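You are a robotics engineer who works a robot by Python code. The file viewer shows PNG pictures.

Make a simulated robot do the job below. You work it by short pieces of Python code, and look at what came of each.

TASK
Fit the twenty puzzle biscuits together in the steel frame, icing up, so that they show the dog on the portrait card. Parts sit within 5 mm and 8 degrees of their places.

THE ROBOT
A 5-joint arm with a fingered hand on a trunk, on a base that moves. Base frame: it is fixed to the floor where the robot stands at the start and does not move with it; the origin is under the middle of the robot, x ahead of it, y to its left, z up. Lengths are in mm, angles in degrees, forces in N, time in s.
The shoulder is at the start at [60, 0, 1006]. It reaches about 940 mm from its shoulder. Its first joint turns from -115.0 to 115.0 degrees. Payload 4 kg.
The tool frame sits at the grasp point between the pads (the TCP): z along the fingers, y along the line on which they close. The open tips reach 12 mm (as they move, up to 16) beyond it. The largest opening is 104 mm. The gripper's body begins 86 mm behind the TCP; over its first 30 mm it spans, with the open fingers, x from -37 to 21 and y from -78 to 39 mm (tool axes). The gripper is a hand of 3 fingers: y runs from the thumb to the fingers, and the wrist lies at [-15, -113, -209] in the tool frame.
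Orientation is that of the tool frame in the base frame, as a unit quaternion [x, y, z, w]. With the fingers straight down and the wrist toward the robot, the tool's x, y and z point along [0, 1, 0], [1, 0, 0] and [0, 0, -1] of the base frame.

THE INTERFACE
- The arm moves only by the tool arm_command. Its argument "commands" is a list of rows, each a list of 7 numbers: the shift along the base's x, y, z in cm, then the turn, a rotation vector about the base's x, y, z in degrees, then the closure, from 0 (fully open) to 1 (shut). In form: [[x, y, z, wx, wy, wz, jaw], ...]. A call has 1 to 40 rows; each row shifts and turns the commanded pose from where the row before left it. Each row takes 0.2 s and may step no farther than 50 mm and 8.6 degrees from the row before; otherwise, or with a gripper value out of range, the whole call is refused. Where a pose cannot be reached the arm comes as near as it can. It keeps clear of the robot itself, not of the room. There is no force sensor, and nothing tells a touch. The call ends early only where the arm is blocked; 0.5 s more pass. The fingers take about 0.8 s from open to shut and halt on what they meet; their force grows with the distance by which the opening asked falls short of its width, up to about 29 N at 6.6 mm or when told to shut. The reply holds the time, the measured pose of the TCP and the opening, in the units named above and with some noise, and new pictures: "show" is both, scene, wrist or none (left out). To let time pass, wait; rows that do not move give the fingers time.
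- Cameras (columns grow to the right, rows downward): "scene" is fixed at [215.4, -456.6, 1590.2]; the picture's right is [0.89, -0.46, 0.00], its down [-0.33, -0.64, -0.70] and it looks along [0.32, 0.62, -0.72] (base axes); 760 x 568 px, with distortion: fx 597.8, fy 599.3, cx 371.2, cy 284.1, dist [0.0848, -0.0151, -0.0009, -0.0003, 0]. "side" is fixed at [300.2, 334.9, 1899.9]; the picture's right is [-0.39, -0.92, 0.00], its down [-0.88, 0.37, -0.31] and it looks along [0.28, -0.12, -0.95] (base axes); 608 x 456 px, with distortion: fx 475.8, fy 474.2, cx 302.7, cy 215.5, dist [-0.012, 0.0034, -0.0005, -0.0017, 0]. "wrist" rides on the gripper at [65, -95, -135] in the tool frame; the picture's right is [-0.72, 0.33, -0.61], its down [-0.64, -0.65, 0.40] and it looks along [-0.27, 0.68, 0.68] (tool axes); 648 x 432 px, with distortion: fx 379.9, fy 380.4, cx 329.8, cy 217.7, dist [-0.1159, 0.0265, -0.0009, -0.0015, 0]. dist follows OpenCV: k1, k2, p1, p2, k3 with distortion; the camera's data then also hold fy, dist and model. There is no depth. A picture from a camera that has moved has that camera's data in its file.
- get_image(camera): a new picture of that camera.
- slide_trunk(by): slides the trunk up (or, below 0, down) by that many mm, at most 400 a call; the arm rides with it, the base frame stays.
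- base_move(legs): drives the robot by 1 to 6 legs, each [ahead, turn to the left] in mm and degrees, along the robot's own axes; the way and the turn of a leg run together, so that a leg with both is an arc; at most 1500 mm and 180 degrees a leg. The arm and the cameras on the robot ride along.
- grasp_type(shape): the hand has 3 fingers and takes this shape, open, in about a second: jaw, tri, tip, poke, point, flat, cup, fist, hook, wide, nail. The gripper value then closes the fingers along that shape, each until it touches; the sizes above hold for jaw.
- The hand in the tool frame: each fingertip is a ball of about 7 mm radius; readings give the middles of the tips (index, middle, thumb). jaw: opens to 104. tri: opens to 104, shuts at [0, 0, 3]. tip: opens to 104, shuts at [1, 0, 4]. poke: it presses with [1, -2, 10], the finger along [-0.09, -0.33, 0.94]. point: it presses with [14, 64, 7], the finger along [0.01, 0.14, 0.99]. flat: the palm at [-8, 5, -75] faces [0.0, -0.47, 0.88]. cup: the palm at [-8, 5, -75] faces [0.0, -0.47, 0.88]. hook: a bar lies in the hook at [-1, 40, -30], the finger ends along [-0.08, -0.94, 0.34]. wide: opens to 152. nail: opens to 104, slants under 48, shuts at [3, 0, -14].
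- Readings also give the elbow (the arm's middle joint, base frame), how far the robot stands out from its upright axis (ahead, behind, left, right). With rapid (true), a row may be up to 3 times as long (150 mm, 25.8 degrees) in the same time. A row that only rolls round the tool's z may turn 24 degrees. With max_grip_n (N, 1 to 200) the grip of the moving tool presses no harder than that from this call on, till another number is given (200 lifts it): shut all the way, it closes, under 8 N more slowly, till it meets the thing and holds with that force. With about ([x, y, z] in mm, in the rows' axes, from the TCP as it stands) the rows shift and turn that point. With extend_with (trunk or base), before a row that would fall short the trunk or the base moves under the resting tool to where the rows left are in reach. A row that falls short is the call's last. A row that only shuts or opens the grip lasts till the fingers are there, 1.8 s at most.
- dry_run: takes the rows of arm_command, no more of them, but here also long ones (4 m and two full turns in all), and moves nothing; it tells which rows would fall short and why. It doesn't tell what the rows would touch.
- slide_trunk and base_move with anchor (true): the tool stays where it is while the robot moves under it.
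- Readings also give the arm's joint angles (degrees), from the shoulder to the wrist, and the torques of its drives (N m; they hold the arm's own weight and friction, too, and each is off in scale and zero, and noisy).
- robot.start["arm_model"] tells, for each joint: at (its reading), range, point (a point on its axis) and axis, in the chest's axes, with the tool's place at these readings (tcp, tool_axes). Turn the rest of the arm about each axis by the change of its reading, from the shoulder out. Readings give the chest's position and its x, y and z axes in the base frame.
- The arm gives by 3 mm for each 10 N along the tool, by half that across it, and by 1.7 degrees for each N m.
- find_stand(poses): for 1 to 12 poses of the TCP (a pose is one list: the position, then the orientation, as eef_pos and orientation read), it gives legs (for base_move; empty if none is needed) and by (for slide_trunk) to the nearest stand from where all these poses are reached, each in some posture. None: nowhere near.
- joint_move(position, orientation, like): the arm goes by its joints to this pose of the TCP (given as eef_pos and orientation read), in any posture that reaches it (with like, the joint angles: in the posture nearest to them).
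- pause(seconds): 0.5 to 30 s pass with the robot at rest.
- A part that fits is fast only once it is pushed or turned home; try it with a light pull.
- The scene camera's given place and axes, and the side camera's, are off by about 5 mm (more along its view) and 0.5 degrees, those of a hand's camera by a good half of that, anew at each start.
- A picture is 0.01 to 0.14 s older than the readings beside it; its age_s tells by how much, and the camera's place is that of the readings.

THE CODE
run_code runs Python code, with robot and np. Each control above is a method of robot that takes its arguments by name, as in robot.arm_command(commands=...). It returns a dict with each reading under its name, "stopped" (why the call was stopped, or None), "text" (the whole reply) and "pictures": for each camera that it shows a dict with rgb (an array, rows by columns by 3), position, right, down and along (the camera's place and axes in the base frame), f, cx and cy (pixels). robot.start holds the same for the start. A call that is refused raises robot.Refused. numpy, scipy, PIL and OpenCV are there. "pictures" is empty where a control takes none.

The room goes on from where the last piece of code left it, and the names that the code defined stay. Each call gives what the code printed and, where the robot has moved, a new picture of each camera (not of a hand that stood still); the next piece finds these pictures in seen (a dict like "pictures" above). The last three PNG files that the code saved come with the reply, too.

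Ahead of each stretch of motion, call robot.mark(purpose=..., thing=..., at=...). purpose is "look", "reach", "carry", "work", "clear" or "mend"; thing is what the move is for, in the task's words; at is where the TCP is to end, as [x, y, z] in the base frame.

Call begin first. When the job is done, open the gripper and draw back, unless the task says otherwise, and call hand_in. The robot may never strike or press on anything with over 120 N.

Request:
begin()

```text
The code runs in /workdir/runs/start0.
time: 0.0
eef_pos: [178.3, 366.6, 1019.1]
orientation: [0.181, 0.983, 0.001, -0.004]
finger_gap: 103.6
shape: jaw
fingertips: [[5.6, 57.5, 2.3], [-11.3, 59.2, 4.1], [0.4, -58.7, 1.5]]
joint angles: [-69.8, -17.7, 0.0, 132.0, 0.0, 28.7, 0.9]
joint torques: [0.16, -4.15, 0.11, -7.39, 0.08, -0.71, 0.05]
elbow: [36.5, -59.1, 1342.0]
trunk travel left (down, up): [-519.0, 471.0]
robot x, y, heading: [-2.7, -2.5, 0.2]
stands out: [286.0, 286.0, 437.0, 326.0]
chest position: [0.5, 0.8, 1006.3]
chest axes: [[1.0, 0.0, 0.0], [0.0, 1.0, -0.0001], [0.0, 0.0001, 1.0]]
at 0 s; pictures: scene, wrist, side
```

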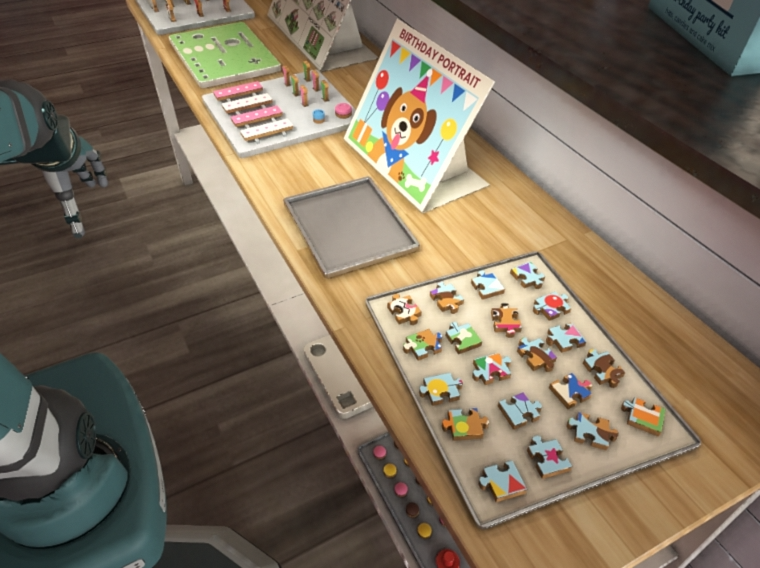

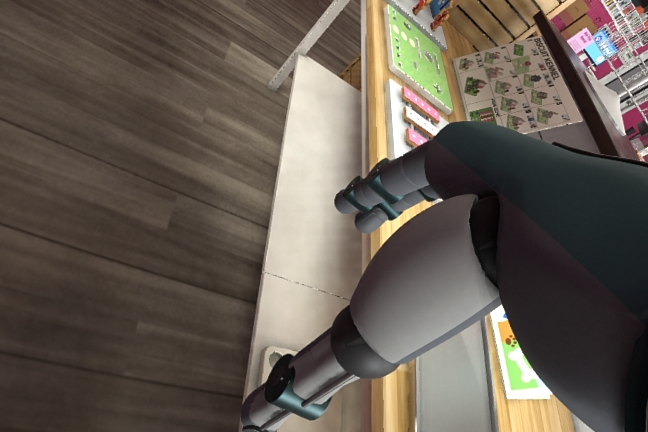

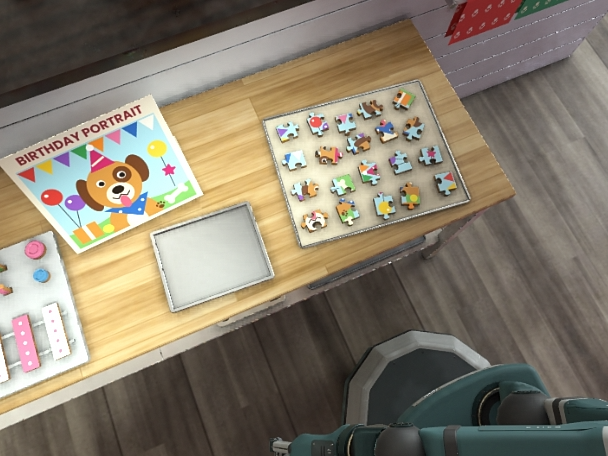

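```python
import numpy as np, cv2, json
from PIL import Image
s=robot.start
for k,v in s.items():
    if k not in('pictures',): print(k, ':', v if k!='text' else '')
for k,p in s['pictures'].items():
    print(k,{a:(b if a!='rgb' else b.shape) for a,b in p.items()})
    Image.fromarray(p['rgb']).save(f'start_{k}.png')
def crop(img,x0,y0,x1,y1,sc,name=None):
    c=cv2.resize(img[y0:y1,x0:x1],None,fx=sc,fy=sc,interpolation=cv2.INTER_CUBIC)
    if name: Image.fromarray(c).save(name)
    return c
P=s['pictures']
crop(P['scene']['rgb'],350,240,720,540,4,'a.png')
crop(P['side']['rgb'],250,70,480,260,6,'b.png')
crop(P['side']['rgb'],0,85,290,325,5,'c.png');
```

```text
stopped : None
text : 
time : 0.0
eef_pos : [178.3, 366.6, 1019.1]
orientation : [0.181, 0.983, 0.001, -0.004]
finger_gap : 103.6
shape : jaw
fingertips : [[5.6, 57.5, 2.3], [-11.3, 59.2, 4.1], [0.4, -58.7, 1.5]]
joint angles : [-69.8, -17.7, 0.0, 132.0, 0.0, 28.7, 0.9]
joint torques : [0.16, -4.15, 0.11, -7.39, 0.08, -0.71, 0.05]
elbow : [36.5, -59.1, 1342.0]
trunk travel left (down, up) : [-519.0, 471.0]
robot x, y, heading : [-2.7, -2.5, 0.2]
stands out : [286.0, 286.0, 437.0, 326.0]
chest position : [0.5, 0.8, 1006.3]
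chest axes : [[1.0, 0.0, 0.0], [0.0, 1.0, -0.0001], [0.0, 0.0001, 1.0]]
arm_model : {'at': [-69.79, -17.67, 0.0, 132.0, 0.0, 28.67, 0.85], 'range': [[-112.0, 112.0], [-18.0, 155.0], [0.0, 0.0], [2.0, 147.0], [0.0, 0.0], [-115.0, 115.0], [-172.0, 172.0]], 'point': [[60.0, -0.1, -99.9], [60.0, -0.1, 0.1], [49.3, -29.1, 97.1], [36.7, -63.4, 334.8], [77.8, 48.1, 322.1], [153.7, 254.3, 222.8], [168.2, 293.8, 166.9]], 'axis': [[0.0, 0.0001, -1.0], [-0.9384, 0.3454, 0.0001], [0.0, 0.0, 0.0], [-0.9384, 0.3454, 0.0001], [0.0, 0.0, 0.0], [-0.9384, 0.3454, 0.0001], [0.2079, 0.5649, -0.7986]], 'slides': [False, False, False, False, False, False, False], 'tcp': [178.3, 366.4, 13.7], 'tool_axes': [[-0.9342, 0.3565, 0.009], [0.3565, 0.9343, 0.0001], [-0.0084, 0.0033, -1.0]]}
scene {'position': array([ 215.4, -456.6, 1590.2]), 'right': array([ 0.8872, -0.4614,  0.    ]), 'down': array([-0.3316, -0.6377, -0.6953]), 'along': array([ 0.3208,  0.6168, -0.7188]), 'f': 597.8, 'cx': 371.2, 'cy': 284.1, 'fy': 599.3, 'dist': array([ 0.0848, -0.0151, -0.0009, -0.0003,  0.    ]), 'model': 'radial', 'age_s': 0.067, 'rgb': (568, 760, 3)}
wrist {'position': array([  86.5,  301. , 1153.9]), 'right': array([0.7931, 0.0466, 0.6074]), 'down': array([ 0.3633, -0.8366, -0.4102]), 'along': array([ 0.4889,  0.5459, -0.6803]), 'f': 379.9, 'cx': 329.8, 'cy': 217.7, 'fy': 380.4, 'dist': array([-0.1159,  0.0265, -0.0009, -0.0015,  0.    ]), 'model': 'radial', 'age_s': 0.095, 'rgb': (432, 648, 3)}
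side {'position': array([ 300.2,  334.9, 1899.9]), 'right': array([-0.3898, -0.9209,  0.    ]), 'down': array([-0.876 ,  0.3708, -0.3084]), 'along': array([ 0.284 , -0.1202, -0.9513]), 'f': 475.8, 'cx': 302.7, 'cy': 215.5, 'fy': 474.2, 'dist': array([-0.012 ,  0.0034, -0.0005, -0.0017,  0.    ]), 'model': 'radial', 'age_s': 0.089, 'rgb': (456, 608, 3)}
at 0 s; pictures: a.png, b.png, c.png
```

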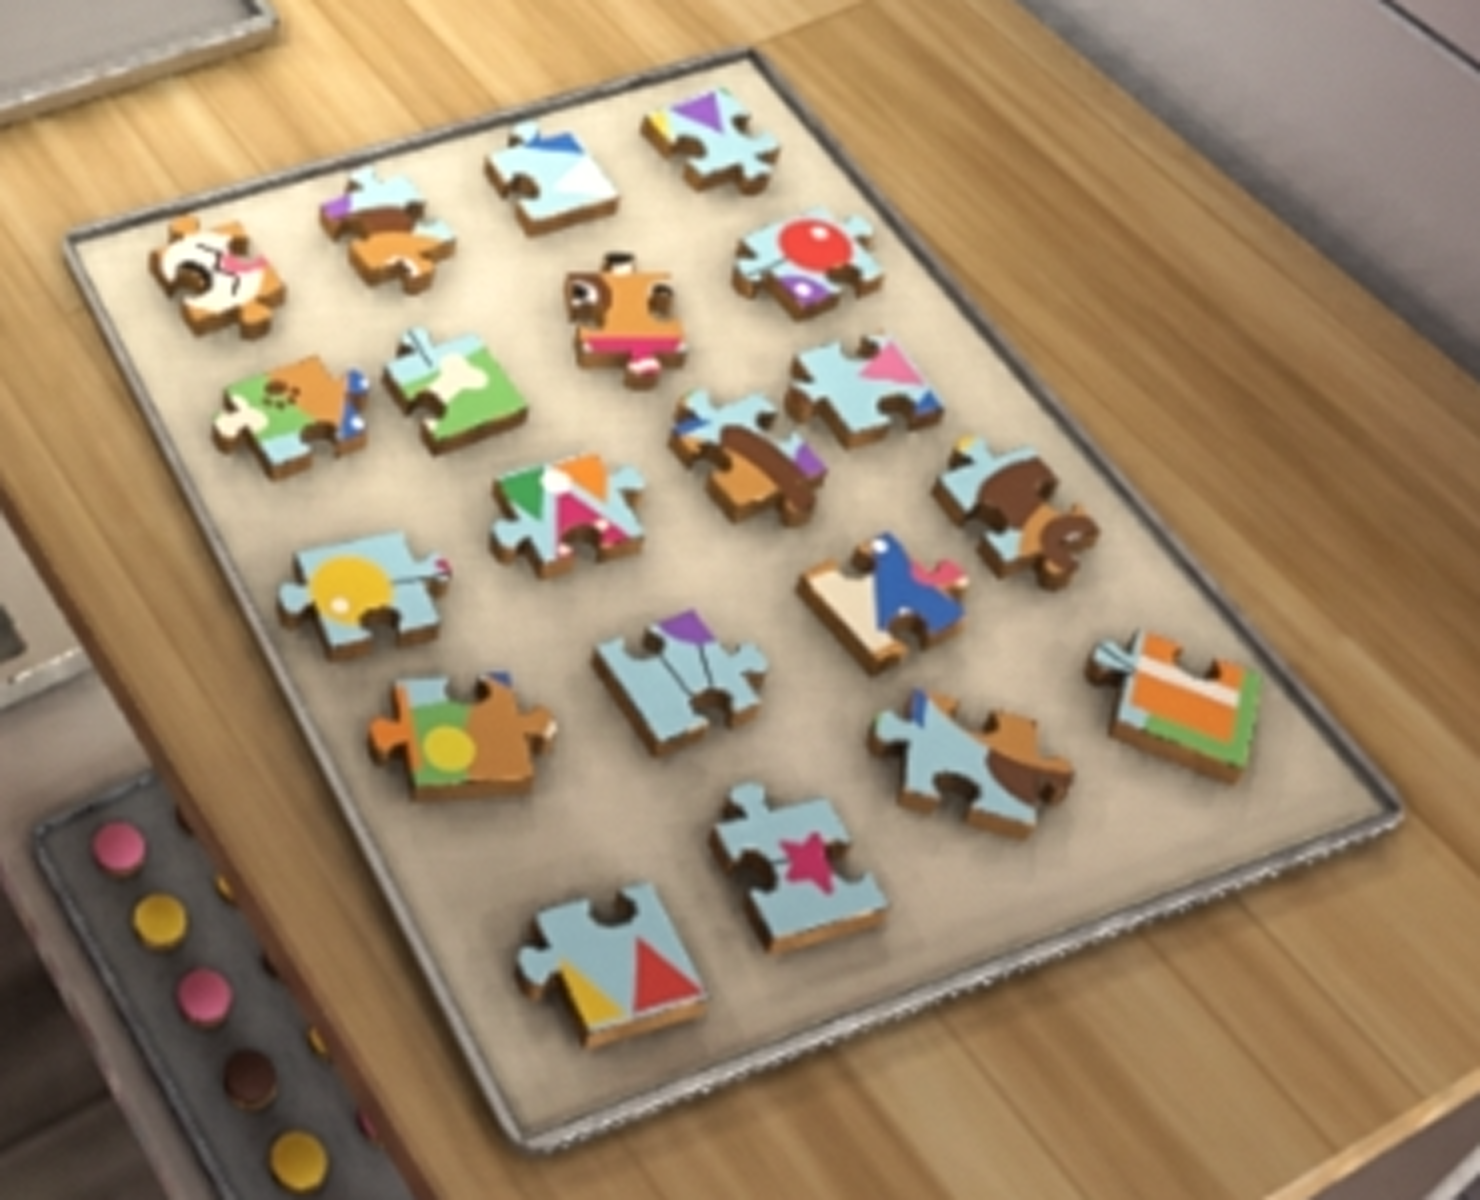

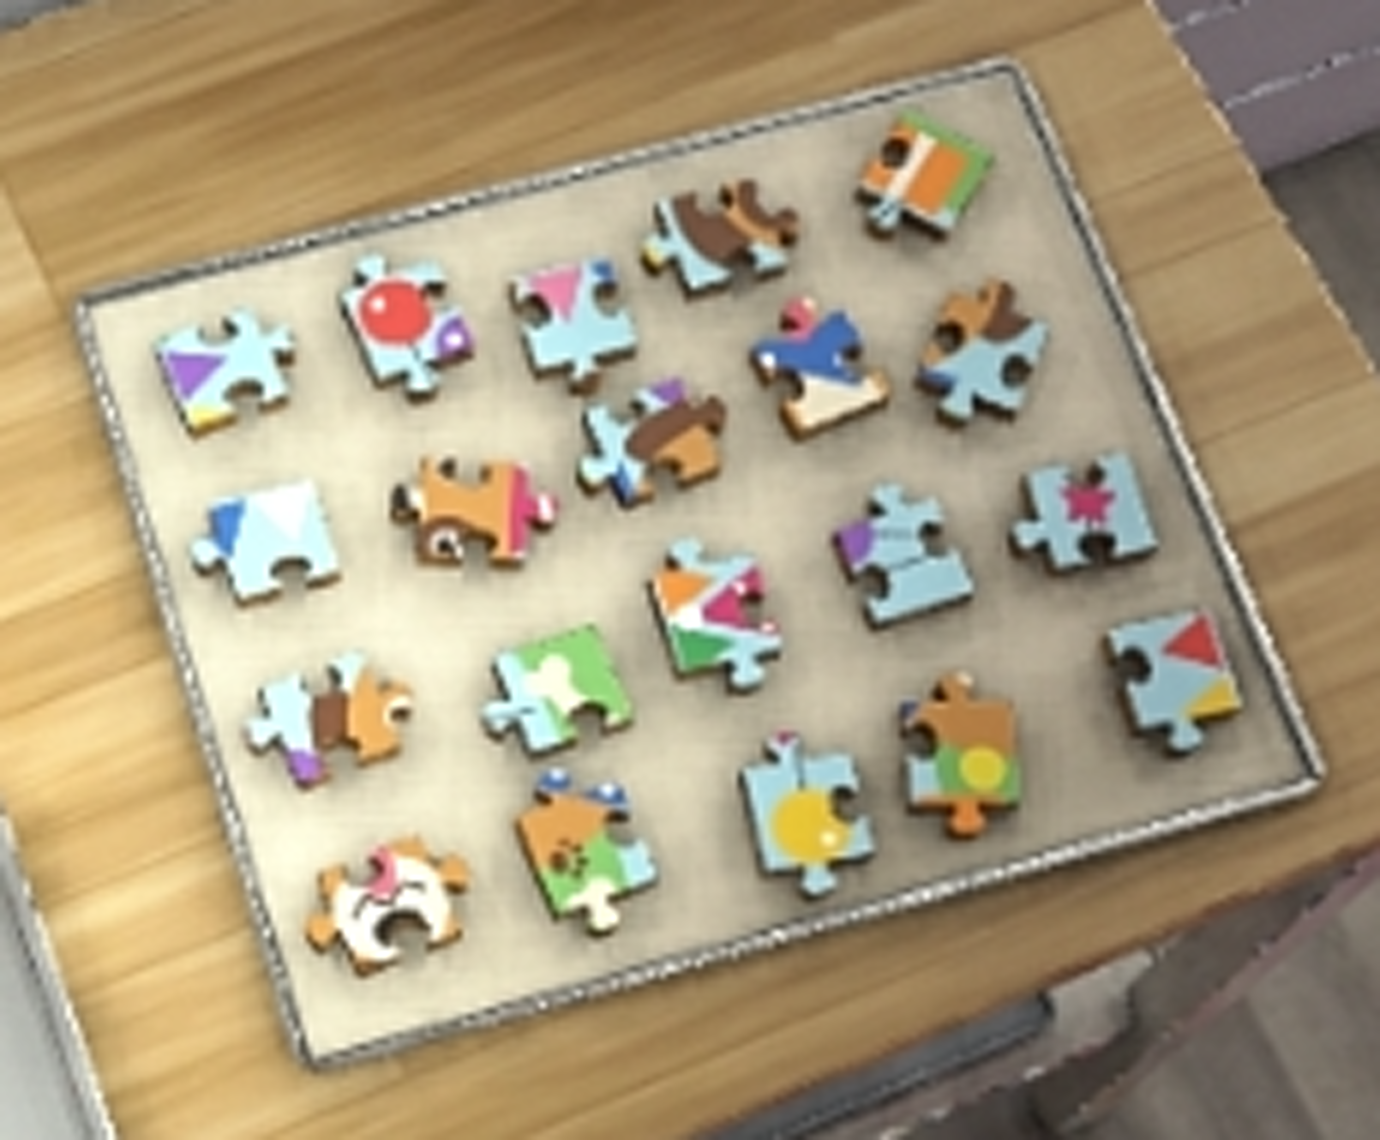

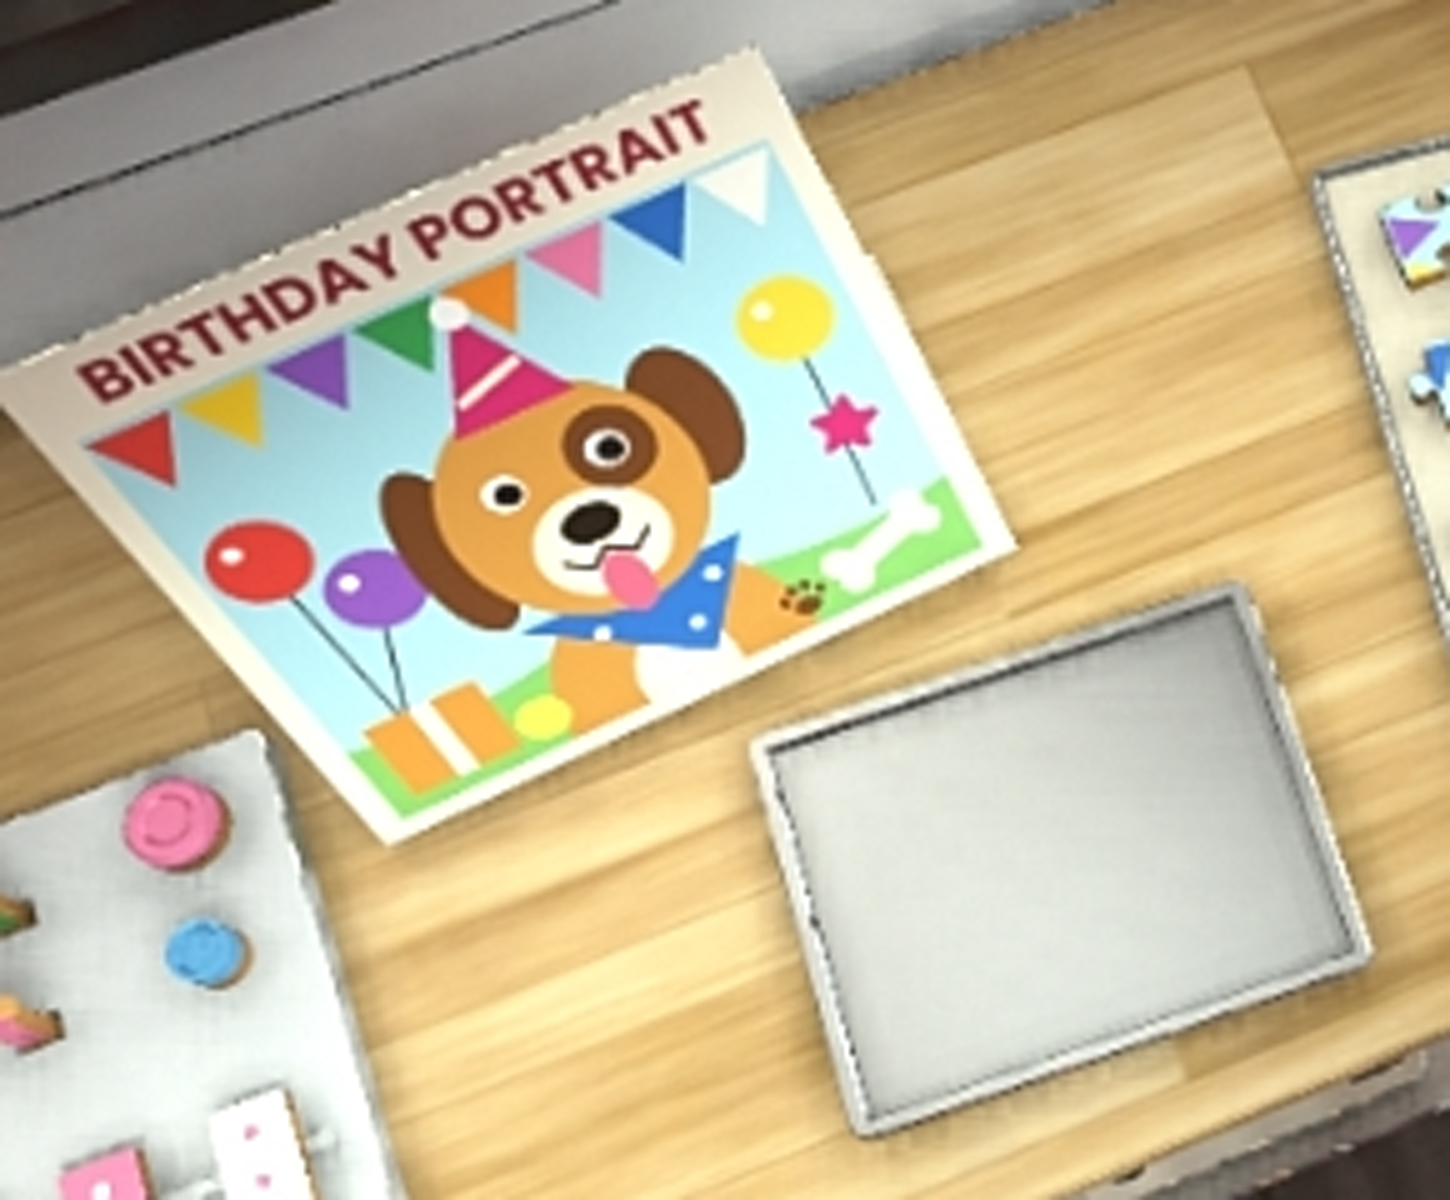

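```python
def grab(cam,n=6):
    L=[robot.get_image(camera=cam)['pictures'][cam] for _ in range(n)]
    p=dict(L[-1]); p['rgb']=np.mean([l['rgb'].astype(np.float32) for l in L],0)
    for k in ('position','right','down','along'):
        p[k]=np.mean([l[k] for l in L],0)
    p['all']=L
    return p
import time
t=time.time()
S0=grab('scene',12); D0=grab('side',12)
print(time.time()-t)
print([float(np.std(l['rgb']-S0['rgb'])) for l in S0['all']])
print([float(np.std(l['rgb']-D0['rgb'])) for l in D0['all']])
r=robot.get_image(camera='scene'); print(r['text']); print(r.keys())
def u8(a): return np.clip(a,0,255).astype(np.uint8)
def Kof(p): return np.array([[p['f'],0,p['cx']],[0,p['fy'],p['cy']],[0,0,1.]])
def Rof(p):
    M=np.array([p['right'],p['down'],p['along']],float)
    U,_,Vt=np.linalg.svd(M); return U@Vt
def proj(p,X):
    X=np.asarray(X,float); sh=X.shape[:-1]
    c=(X.reshape(-1,3)-p['position'])@Rof(p).T
    x=c[:,0]/c[:,2]; y=c[:,1]/c[:,2]; r2=x*x+y*y
    k1,k2,p1,p2,k3=p['dist']
    rad=1+k1*r2+k2*r2**2+k3*r2**3
    xd=x*rad+2*p1*x*y+p2*(r2+2*x*x); yd=y*rad+p1*(r2+2*y*y)+2*p2*x*y
    return np.stack([p['f']*xd+p['cx'],p['fy']*yd+p['cy']],-1).reshape(*sh,2)
def ray(p,uv):
    uv=np.asarray(uv,float).reshape(-1,1,2)
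    n=cv2.undistortPointsIter(uv,Kof(p),np.asarray(p['dist'],float),None,None,(3,50,1e-10)).reshape(-1,2)
    d=np.c_[n,np.ones(len(n))]@Rof(p)
    return d/np.linalg.norm(d,axis=1,keepdims=True)
def onz(p,uv,z):
    d=ray(p,uv); t=(z-p['position'][2])/d[:,2]
    return p['position']+d*t[:,None]
def tri(obs):
    A=np.zeros((3,3));b=np.zeros(3)
    for p,uv in obs:
        d=ray(p,uv)[0];M=np.eye(3)-np.outer(d,d);A+=M;b+=M@p['position']
    X=np.linalg.solve(A,b)
    return X,[np.round(proj(p,X)-uv,1) for p,uv in obs]
sa=lambda x,y:np.array([350+(x+.5)/4-.5,240+(y+.5)/4-.5])
sb=lambda x,y:np.array([250+(x+.5)/6-.5,70+(y+.5)/6-.5])
for a,b in [((68,238),(315,1062)),((752,52),(80,302)),((1400,812),(1012,62)),((528,1140),(1322,772)),((340,605),(828,838)),((819,233),(378,305)),((448,748),(982,768)),((555,481),(690,615))]:
    print(tri([(S0,sa(*a)),(D0,sb(*b))]))
```

```text
18.733529329299927
[0.7383027076721191, 0.7387198209762573, 0.738658607006073, 0.7398636341094971, 0.7393266558647156, 0.7401569485664368, 0.7393474578857422, 0.7385323643684387, 0.7395273447036743, 0.7380281090736389, 0.7387264966964722, 0.7386060357093811]
[0.7504212260246277, 0.7504372000694275, 0.7506694793701172, 0.7508789896965027, 0.7521306276321411, 0.7496502995491028, 0.7514963150024414, 0.7513002157211304, 0.7514777183532715, 0.7508288621902466, 0.7497182488441467, 0.7510998249053955]
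taken
dict_keys(['stopped', 'text', 'taken', 'pictures'])
(array([563.2715544, 224.5048133, 760.5585149]), [array([ 1.6, -0.6]), array([0.3, 1.3])])
(array([933.11961532, 183.61841897, 754.08791505]), [array([ 1.1, -0.5]), array([0.1, 0.9])])
(array([ 883.81466836, -264.52752813,  749.181074  ]), [array([ 2. , -0.7]), array([-0. ,  1.1])])
(array([ 513.78935279, -221.65410531,  756.12452231]), [array([ 2.4, -0.9]), array([0.3, 1.4])])
(array([567.54253295, -11.15058564, 764.84031142]), [array([ 1.9, -0.8]), array([0.2, 1.3])])
(array([874.14965655,  62.88411612, 764.04033077]), [array([ 1.3, -0.6]), array([0.1, 1. ])])
(array([570.6517302 , -85.59278763, 763.58441835]), [array([ 2. , -0.8]), array([0.2, 1.3])])
(array([ 6.81547348e+02, -4.78702995e-01,  7.66184161e+02]), [array([ 2. , -0.8]), array([0.2, 1.4])])
at 0 s; pictures: none, as the robot has not moved
```

```python
def topview(p,z,x0,x1,y0,y1,s,interp=cv2.INTER_CUBIC):
    # image up = +x, image left = +y
    W=int(round((y1-y0)*s));H=int(round((x1-x0)*s))
    u,v=np.meshgrid(np.arange(W),np.arange(H))
    X=np.stack([x1-(v+.5)/s,y1-(u+.5)/s,np.full(u.shape,z,float)],-1)
    m=proj(p,X).astype(np.float32)
    return cv2.remap(np.asarray(p['rgb'],np.float32),m[...,0],m[...,1],interp)
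def save(n,a): Image.fromarray(u8(a)).save(n)
save('a.png',topview(S0,765,490,950,-290,250,2.8))
save('b.png',topview(D0,765,490,950,-290,250,2.8))
save('c.png',np.hstack([topview(S0,758,520,820,250,600,2.4),topview(D0,758,520,820,250,600,2.4)]))
```

```text
at 0 s; pictures: a.png, b.png, c.png
```

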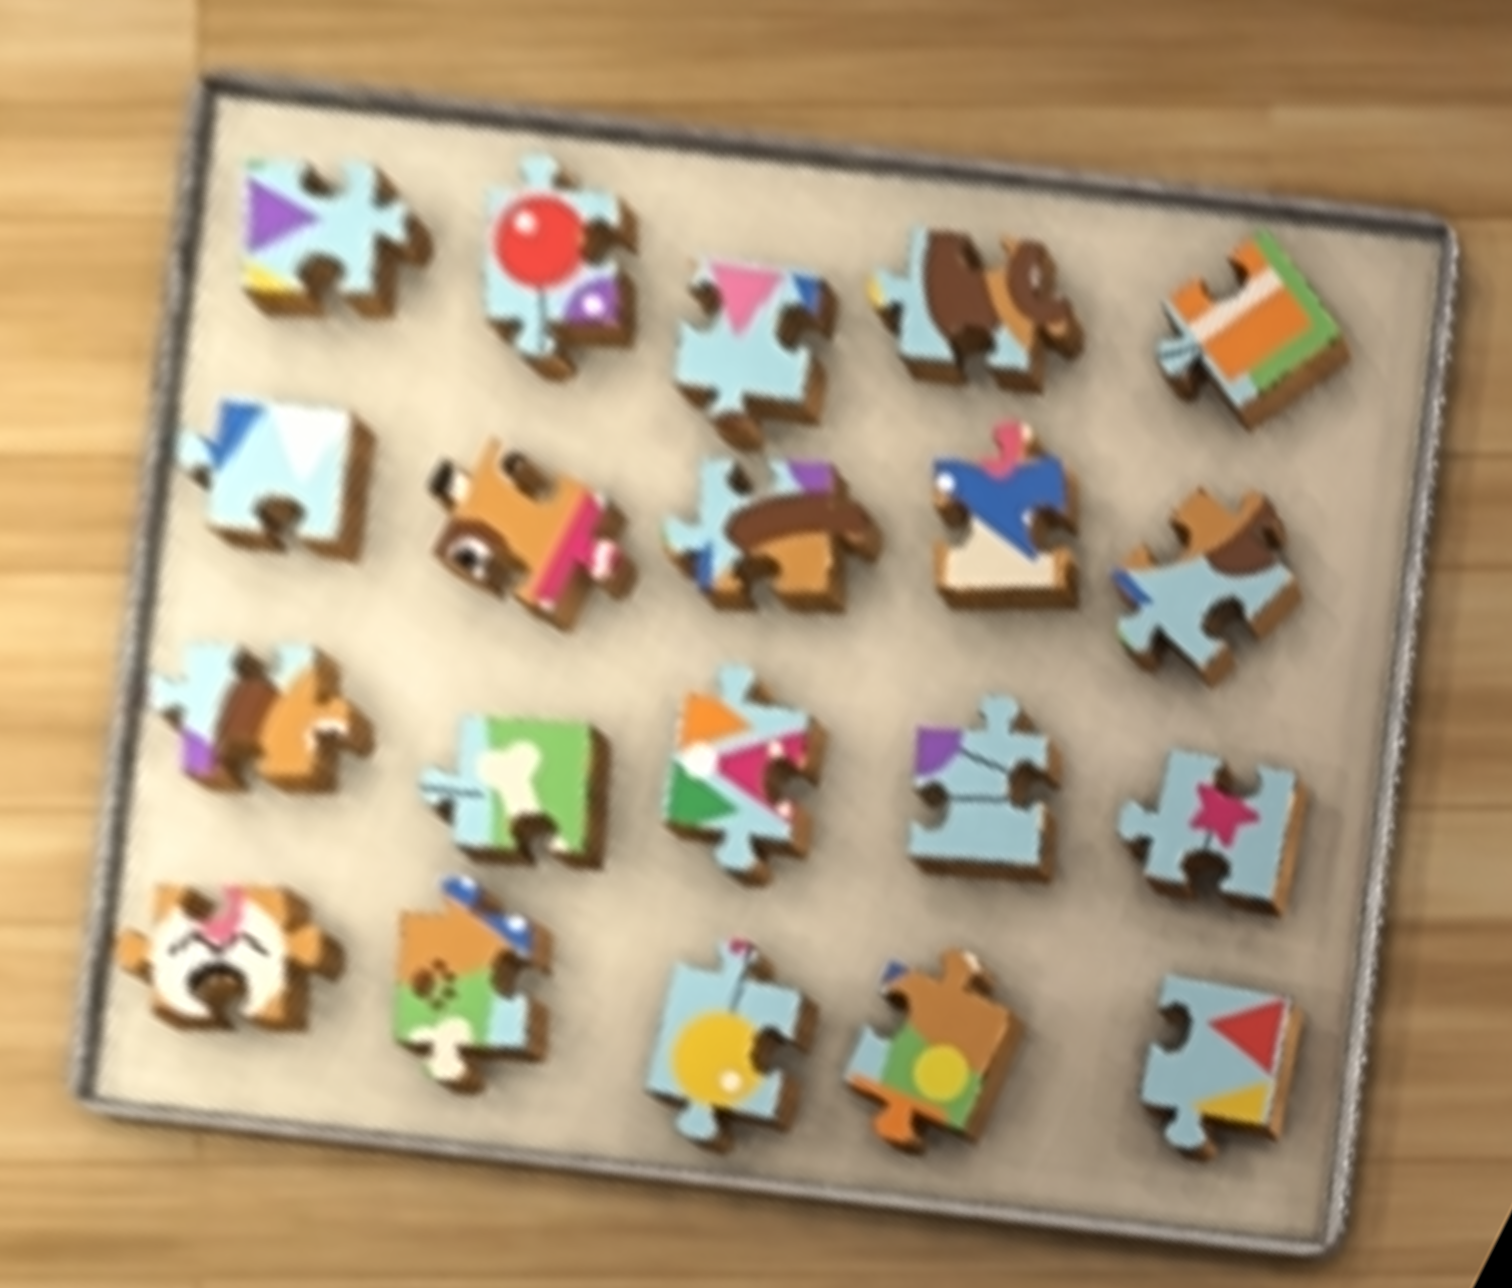

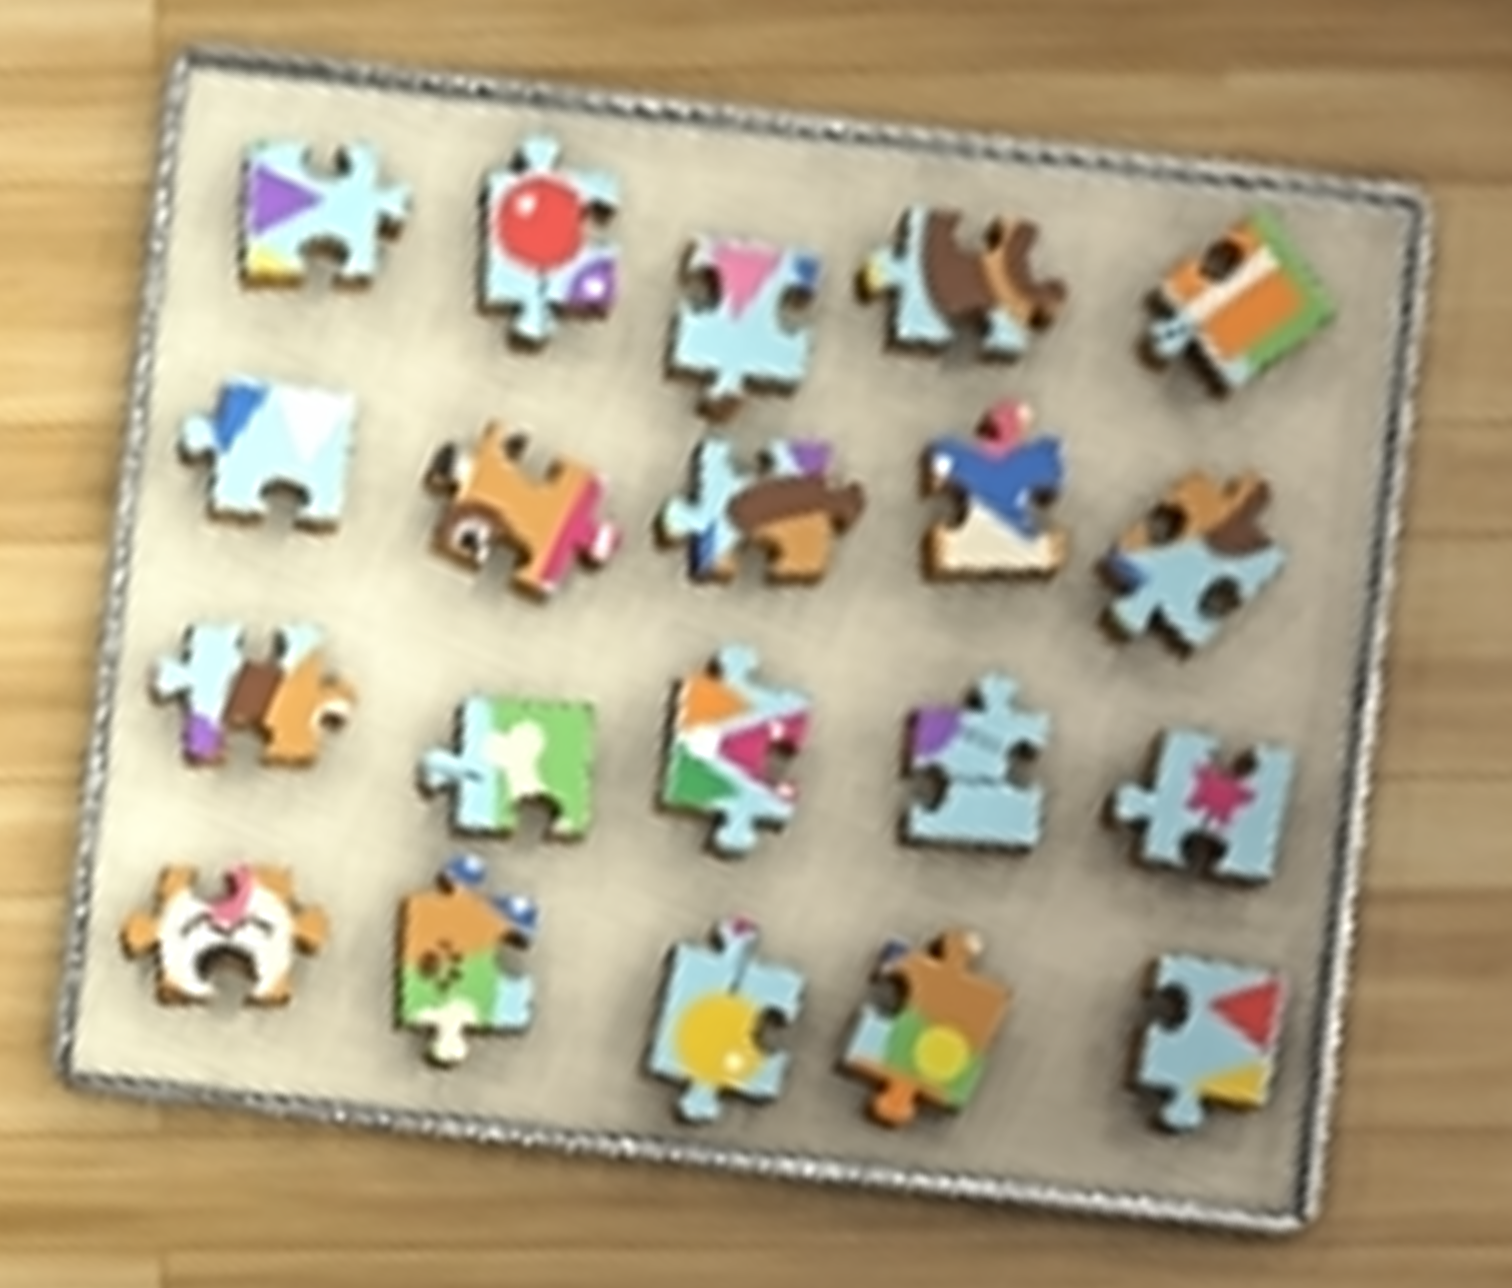

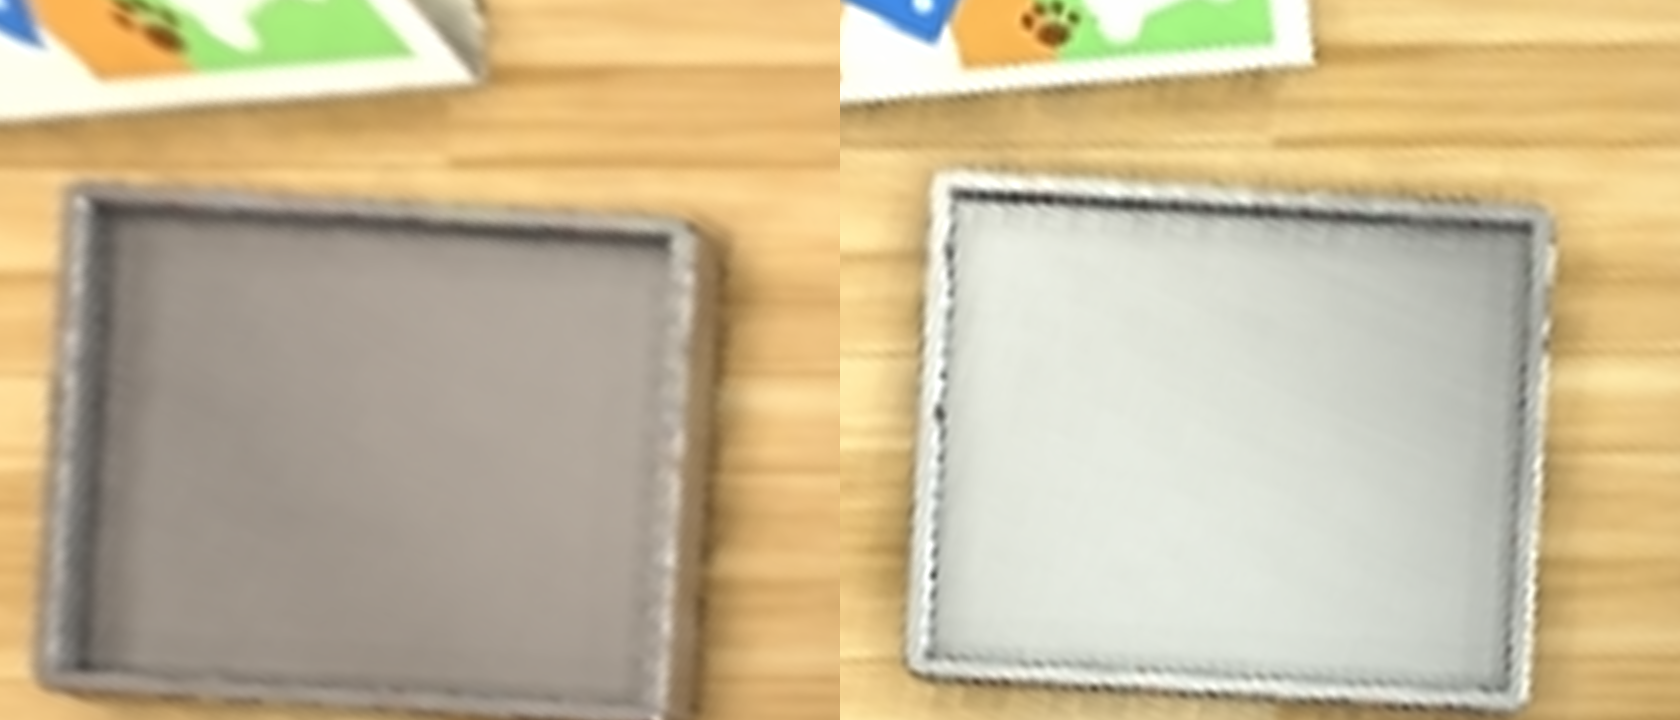

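```python
import os, sys
print(os.cpu_count(), cv2.__version__)
W0=grab('wrist',8)
for l in W0['all']: print(l['position'],l['right'],l['along'],l['age_s'])
print(robot.get_image(camera='wrist').get('taken'))
save('a.png',np.hstack([topview(S0,750,-100,1200,-700,1400,0.45),]))
save('b.png',np.hstack([topview(D0,750,-100,1200,-700,1400,0.45),]))
save('c.png',np.vstack([topview(S0,200,-400,900,-900,1500,0.45),topview(D0,200,-400,900,-900,1500,0.45)]))
print([m for m in dir(robot) if not m.startswith('_')])
```

```text
2 4.12.0
[  86.5  301.  1153.9] [0.7931 0.0466 0.6074] [ 0.4889  0.5459 -0.6803] 0.095
[  86.5  301.  1153.9] [0.7931 0.0466 0.6074] [ 0.4889  0.5459 -0.6803] 0.095
[  86.5  301.  1153.9] [0.7931 0.0466 0.6074] [ 0.4889  0.5459 -0.6803] 0.095
[  86.5  301.  1153.9] [0.7931 0.0466 0.6074] [ 0.4889  0.5459 -0.6803] 0.095
[  86.5  301.  1153.9] [0.7931 0.0466 0.6074] [ 0.4889  0.5459 -0.6803] 0.095
[  86.5  301.  1153.9] [0.7931 0.0466 0.6074] [ 0.4889  0.5459 -0.6803] 0.095
[  86.5  301.  1153.9] [0.7931 0.0466 0.6074] [ 0.4889  0.5459 -0.6803] 0.095
[  86.5  301.  1153.9] [0.7931 0.0466 0.6074] [ 0.4889  0.5459 -0.6803] 0.095

['Refused', 'start']
at 0 s; pictures: a.png, b.png, c.png
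```

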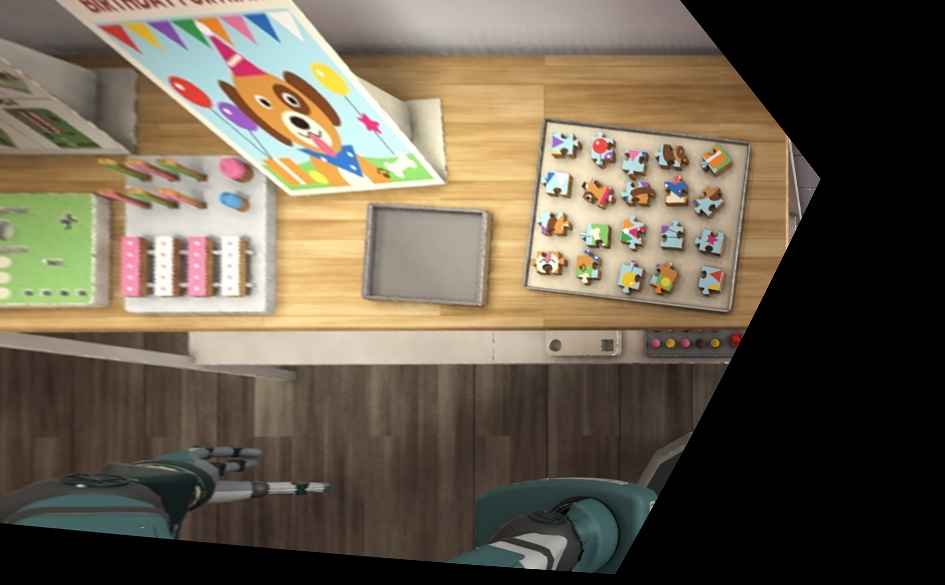

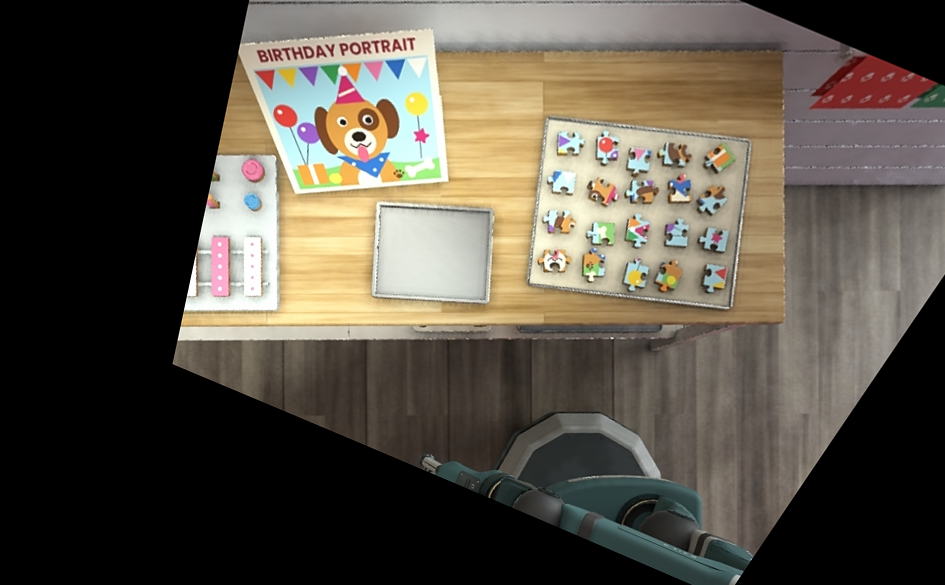

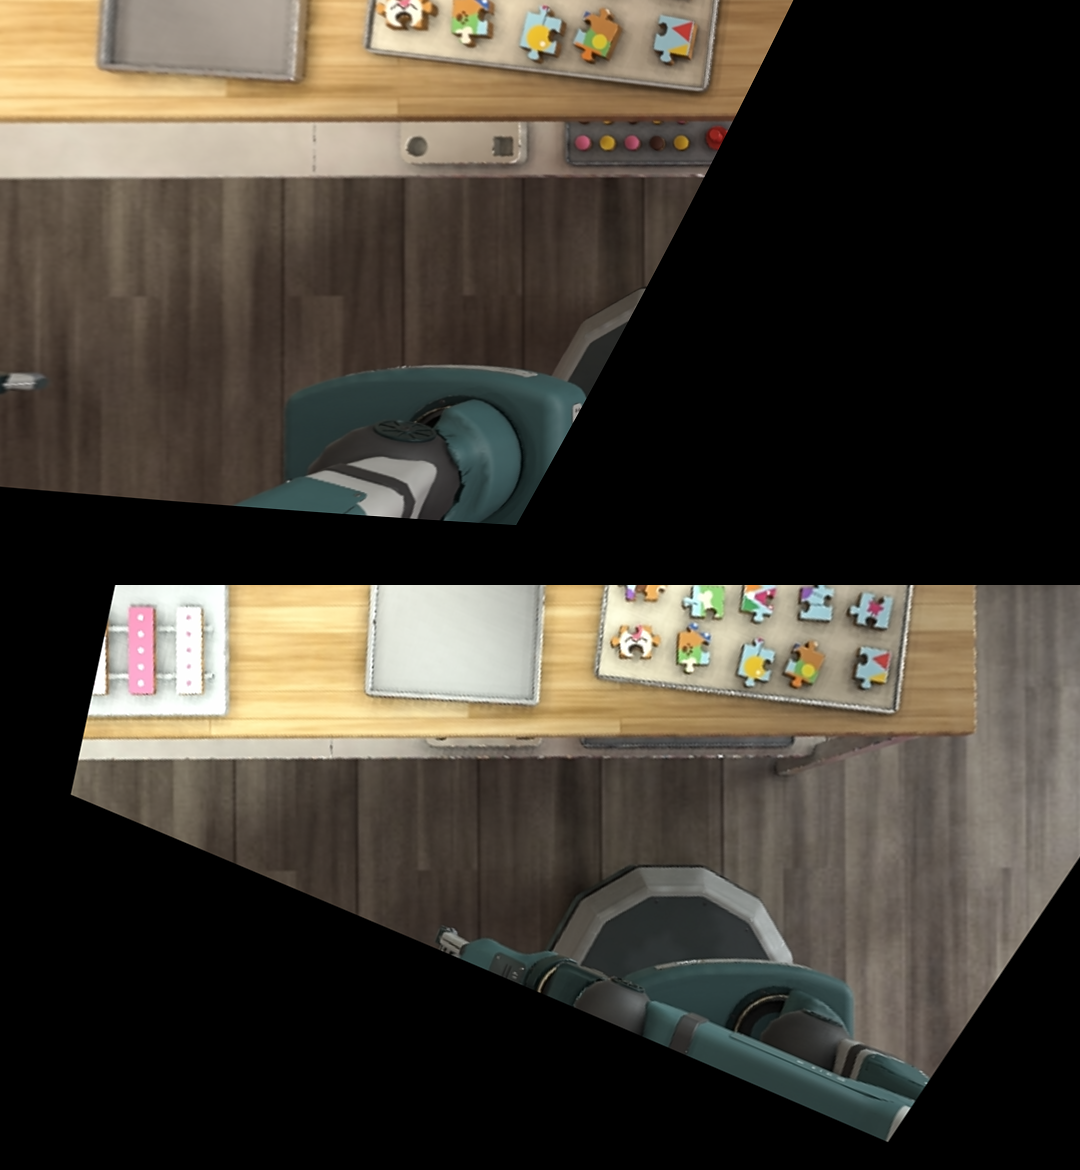

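```python
lib='''
import numpy as np, cv2, pickle, time
from PIL import Image
from scipy.spatial.transform import Rotation as Rot
from scipy.optimize import least_squares, brentq
np.set_printoptions(suppress=True,precision=3,linewidth=160)
AM=robot.start['arm_model']
def rz(a): return Rot.from_euler('z',a,degrees=True).as_matrix()
def ry(a): return Rot.from_euler('y',a,degrees=True).as_matrix()
def rx(a): return Rot.from_euler('x',a,degrees=True).as_matrix()
def wrap(a,m=360.): return (a+m/2)%m-m/2
_T0=np.array(AM['tool_axes']).T; _U,_,_V=np.linalg.svd(_T0); _T0=_U@_V
def fk_chest(q):
    R=np.eye(3);t=np.zeros(3)
    for i in (0,1,3,5,6):
        a=np.array(AM['axis'][i]);a=a/np.linalg.norm(a);p=np.array(AM['point'][i])
        Ri=Rot.from_rotvec(a*np.radians(q[i]-AM['at'][i])).as_matrix()
        t=t+R@(p-Ri@p);R=R@Ri
    return R@np.array(AM['tcp'])+t,R@_T0
A_T=_T0.T@np.array(AM['axis'][6]);A_T/=np.linalg.norm(A_T)
W_T=_T0.T@(np.array(AM['point'][5])-np.array(AM['tcp']))
ALPHA=np.degrees(np.arccos(A_T[2]))
RD=np.array([[0,1,0],[1,0,0],[0,0,-1.]]).T   # fingers down, wrist toward -x
def R_arm(th,beta,rho):
    # th arm plane azimuth, beta roll axis from straight down (outward +), rho roll
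    return rz(th)@ry(-(beta-ALPHA))@RD@Rot.from_rotvec(A_T*np.radians(rho)).as_matrix()
def solve_th(S,P,beta,rho):
    w=R_arm(0,beta,rho)@W_T; d=np.array(P[:2])-S[:2]
    return np.degrees(np.arctan2(d[1],d[0])+np.arcsin(np.clip(w[1]/np.linalg.norm(d),-1,1)))
def R_at(S,P,beta,rho): return R_arm(solve_th(S,P,beta,rho),beta,rho)
def R_grasp(gam,phi,tau=0):
    # pinch line azimuth gam, lean phi about it, tau lifts the finger side
    return rz(gam)@ry(-tau)@rx(phi)@RD
def params_of(R,flip=False):
    a=R@A_T; th=np.degrees(np.arctan2(a[1],a[0])); beta=np.degrees(np.arccos(-a[2]))
    if flip: th=wrap(th+180);beta=-beta
    rv=Rot.from_matrix(R_arm(th,beta,0).T@R).as_rotvec()
    return th,beta,np.degrees(rv@A_T)
L1=np.linalg.norm(np.array(AM['point'][3])-AM['point'][1]);L2=np.linalg.norm(np.array(AM['point'][5])-AM['point'][3])
def ik(S,head,P,beta,rho):
    th=solve_th(S,P,beta,rho);W=np.array(P)+R_arm(th,beta,rho)@W_T
    r=(W-S)[:2]@[np.cos(np.radians(th)),np.sin(np.radians(th))];h=W[2]-S[2];d=np.hypot(r,h)
    if d>=L1+L2: return None
    a=np.degrees(np.arctan2(r,h));u=a-np.degrees(np.arccos((L1**2+d*d-L2**2)/(2*L1*d)));f=a+np.degrees(np.arccos((L2**2+d*d-L1**2)/(2*L2*d)))
    j2=u-6.27;j24=f+6.03
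    return np.array([-wrap(th-head),j2,0,j24-j2,0,180-beta-j24,rho])
'''
open('lib1.py','w').write(lib); exec(lib)
print(A_T,W_T,ALPHA,L1,L2)
R0=Rot.from_quat(s['orientation']).as_matrix()
print(params_of(R0), params_of(_T0))
S=np.array([60,0,1006.]);P=np.array(s['eef_pos'])
th,b,rho=params_of(_T0); print(solve_th(S,P,b,rho), ik(S,0,P,b,rho))
for phi in (10,20,30,40): print(phi,params_of(R_grasp(0,phi)),params_of(R_grasp(180,phi),True))
def row(P0,R0,P1,R1,g): return list((np.array(P1)-P0)/10)+list(np.degrees(Rot.from_matrix(R1@R0.T).as_rotvec()))+[g]
P1=np.array([600,100,850.])
for dyaw in (0,1,2,4,8):
    R1=rz(dyaw)@R_at(S,P1,ALPHA,0)
    r=robot.dry_run(commands=[row(P,R0,P1,R1,0)]); print(dyaw,r['text'])
print(r.keys())
```

```text
[-0.     0.602  0.799] [ -15.097 -113.484 -209.255] 36.99859837503184 341.4291580987189 356.6038277977397
(np.float64(69.75552549077842), np.float64(37.03084866455434), np.float64(0.7802224827261243)) (np.float64(69.79488411715903), np.float64(37.00704381229698), np.float64(0.8547753368481267))
69.7912386997035 [-69.791 -17.617   0.    132.046   0.     28.564   0.855]
10 (np.float64(12.973616196882896), np.float64(38.13814098712748), np.float64(16.327778231945086)) (np.float64(12.973616196882887), np.float64(-38.13814098712748), np.float64(-163.6722217337758))
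20 (np.float64(24.41020146484868), np.float64(41.366307370782934), np.float64(31.163556152808972)) (np.float64(24.410201464848654), np.float64(-41.366307370782934), np.float64(-148.83644381547535))
30 (np.float64(33.56415009965997), np.float64(46.237392302902194), np.float64(43.8107229652642)) (np.float64(33.56415009965997), np.float64(-46.237392302902194), np.float64(-136.18927700461566))
40 (np.float64(40.464143164392674), np.float64(52.278198818064546), np.float64(54.35115018620087)) (np.float64(40.46414316439268), np.float64(-52.278198818064546), np.float64(-125.64884978466104))
0 would fall short: row 1 (row 1: joint 2 at its end (1 is at the shoulder); short by 445.0 mm and 50.0 degrees; another posture of the arm reaches the last pose; with extend_with the robot looks for a place from which the rows are in reach)
fingertips at the last pose, as now bent (base frame): [[656.0, 115.0, 847.0], [660.0, 98.0, 846.0], [542.0, 91.0, 848.0]]
1 would fall short: row 1 (row 1: joint 2 at its end (1 is at the shoulder); short by 480.0 mm and 53.0 degrees; another posture of the arm reaches the last pose; with extend_with the robot looks for a place from which the rows are in reach)
fingertips at the last pose, as now bent (base frame): [[656.0, 116.0, 847.0], [660.0, 99.0, 846.0], [542.0, 90.0, 848.0]]
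2 would fall short: row 1 (row 1: joint 2 at its end (1 is at the shoulder); short by 480.0 mm and 53.0 degrees; no clear posture reaches the last pose from here; it does with the base 100.0 mm ahead and 0.0 to the left; it does with the tool turned by [-6.0, 29.0, 0.0] degrees about the base axes; with extend_with the robot looks for a place from which the rows are in reach)
fingertips at the last pose, as now bent (base frame): [[656.0, 117.0, 847.0], [660.0, 100.0, 846.0], [542.0, 89.0, 848.0]]
4 would fall short: row 1 (row 1: joint 2 at its end (1 is at the shoulder); short by 492.0 mm and 52.0 degrees; no clear posture reaches the last pose from here; it does with the base 200.0 mm ahead and 0.0 to the left and the trunk moved by 300.0; it does with the tool turned by [-7.0, 29.0, 0.0] degrees about the base axes; with extend_with the robot looks for a place from which the rows are in reach)
fingertips at the last pose, as now bent (base frame): [[655.0, 119.0, 847.0], [660.0, 102.0, 846.0], [542.0, 87.0, 848.0]]
8 would fall short: row 1 (row 1: joint 2 at its end (1 is at the shoulder); short by 492.0 mm and 48.0 degrees; no clear posture reaches the last pose from here; with extend_with the robot looks for a place from which the rows are in reach)
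fingertips at the last pose, as now bent (base frame): [[654.0, 122.0, 847.0], [660.0, 107.0, 846.0], [544.0, 83.0, 848.0]]
dict_keys(['stopped', 'text', 'would fall short', 'fingertips at the last pose, as now bent (base frame)', 'pictures'])
at 0 s; pictures: scene, wrist, side
```

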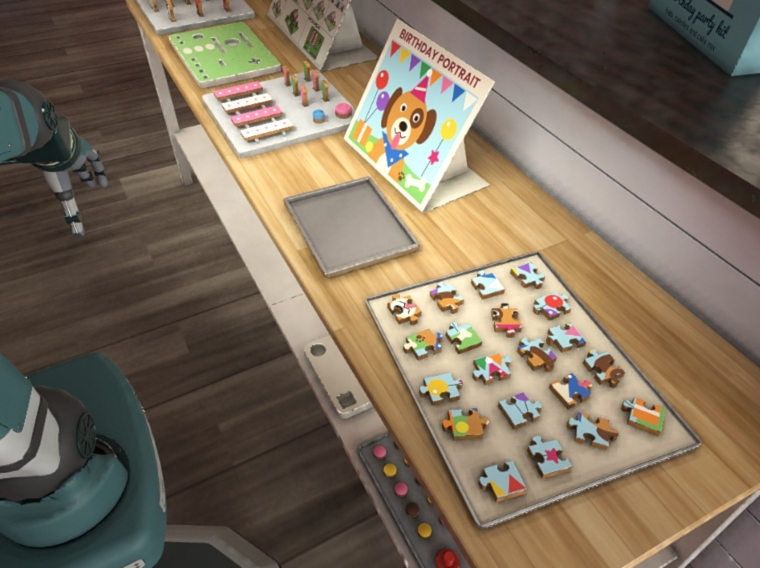

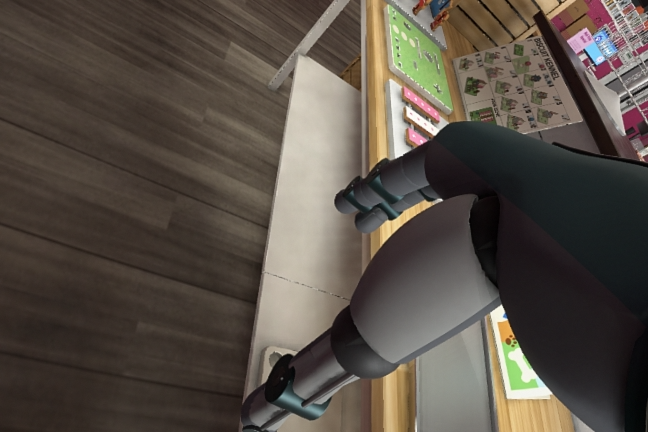

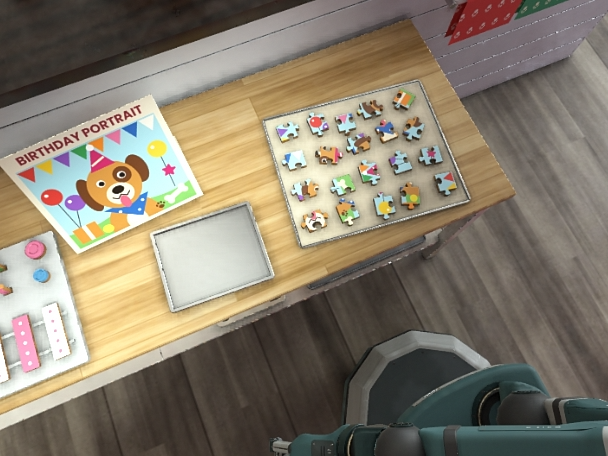

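```python
w=u8(W0['rgb'])
g=lambda a:u8(255*(a/255.)**0.6)
save('a.png',np.hstack([g(crop(w,320,140,450,250,6)),g(crop(w,230,322,360,432,6))]))
# card picture corners in side view (from crop c: 0,85 scale 5)
sc=lambda x,y:np.array([(x+.5)/5-.5,85+(y+.5)/5-.5])
cs=np.array([sc(77,441),sc(772,137),sc(981,547),sc(403,820)])
def undist(p,uv): 
    return cv2.undistortPoints(np.asarray(uv,float).reshape(-1,1,2),Kof(p),np.asarray(p['dist'],float)).reshape(-1,2)
def flat(p,cs,s=4,m=10):
    H=cv2.getPerspectiveTransform(np.float32([[0,0],[240,0],[240,192],[0,192]]),np.float32(undist(p,cs)))
    u,v=np.meshgrid((np.arange((240+2*m)*s)+.5)/s-m,(np.arange((192+2*m)*s)+.5)/s-m)
    n=np.stack([u,v,np.ones_like(u)],-1)@H.T
    X=p['position']+(n/n[...,2:])@Rof(p)
    mm=proj(p,X).astype(np.float32)
    return cv2.remap(np.asarray(p['rgb'],np.float32),mm[...,0],mm[...,1],cv2.INTER_CUBIC)
c=u8(flat(D0,cs)).copy()
for i in range(6): cv2.line(c,((10+48*i)*4,0),((10+48*i)*4,c.shape[0]),(0,0,0),1)
for i in range(5): cv2.line(c,(0,(10+48*i)*4),(c.shape[1],(10+48*i)*4),(0,0,0),1)
save('b.png',c)
crop(u8(S0['rgb']),330,10,510,225,5,'c.png');
```

```text
at 0 s; pictures: a.png, b.png, c.png
```

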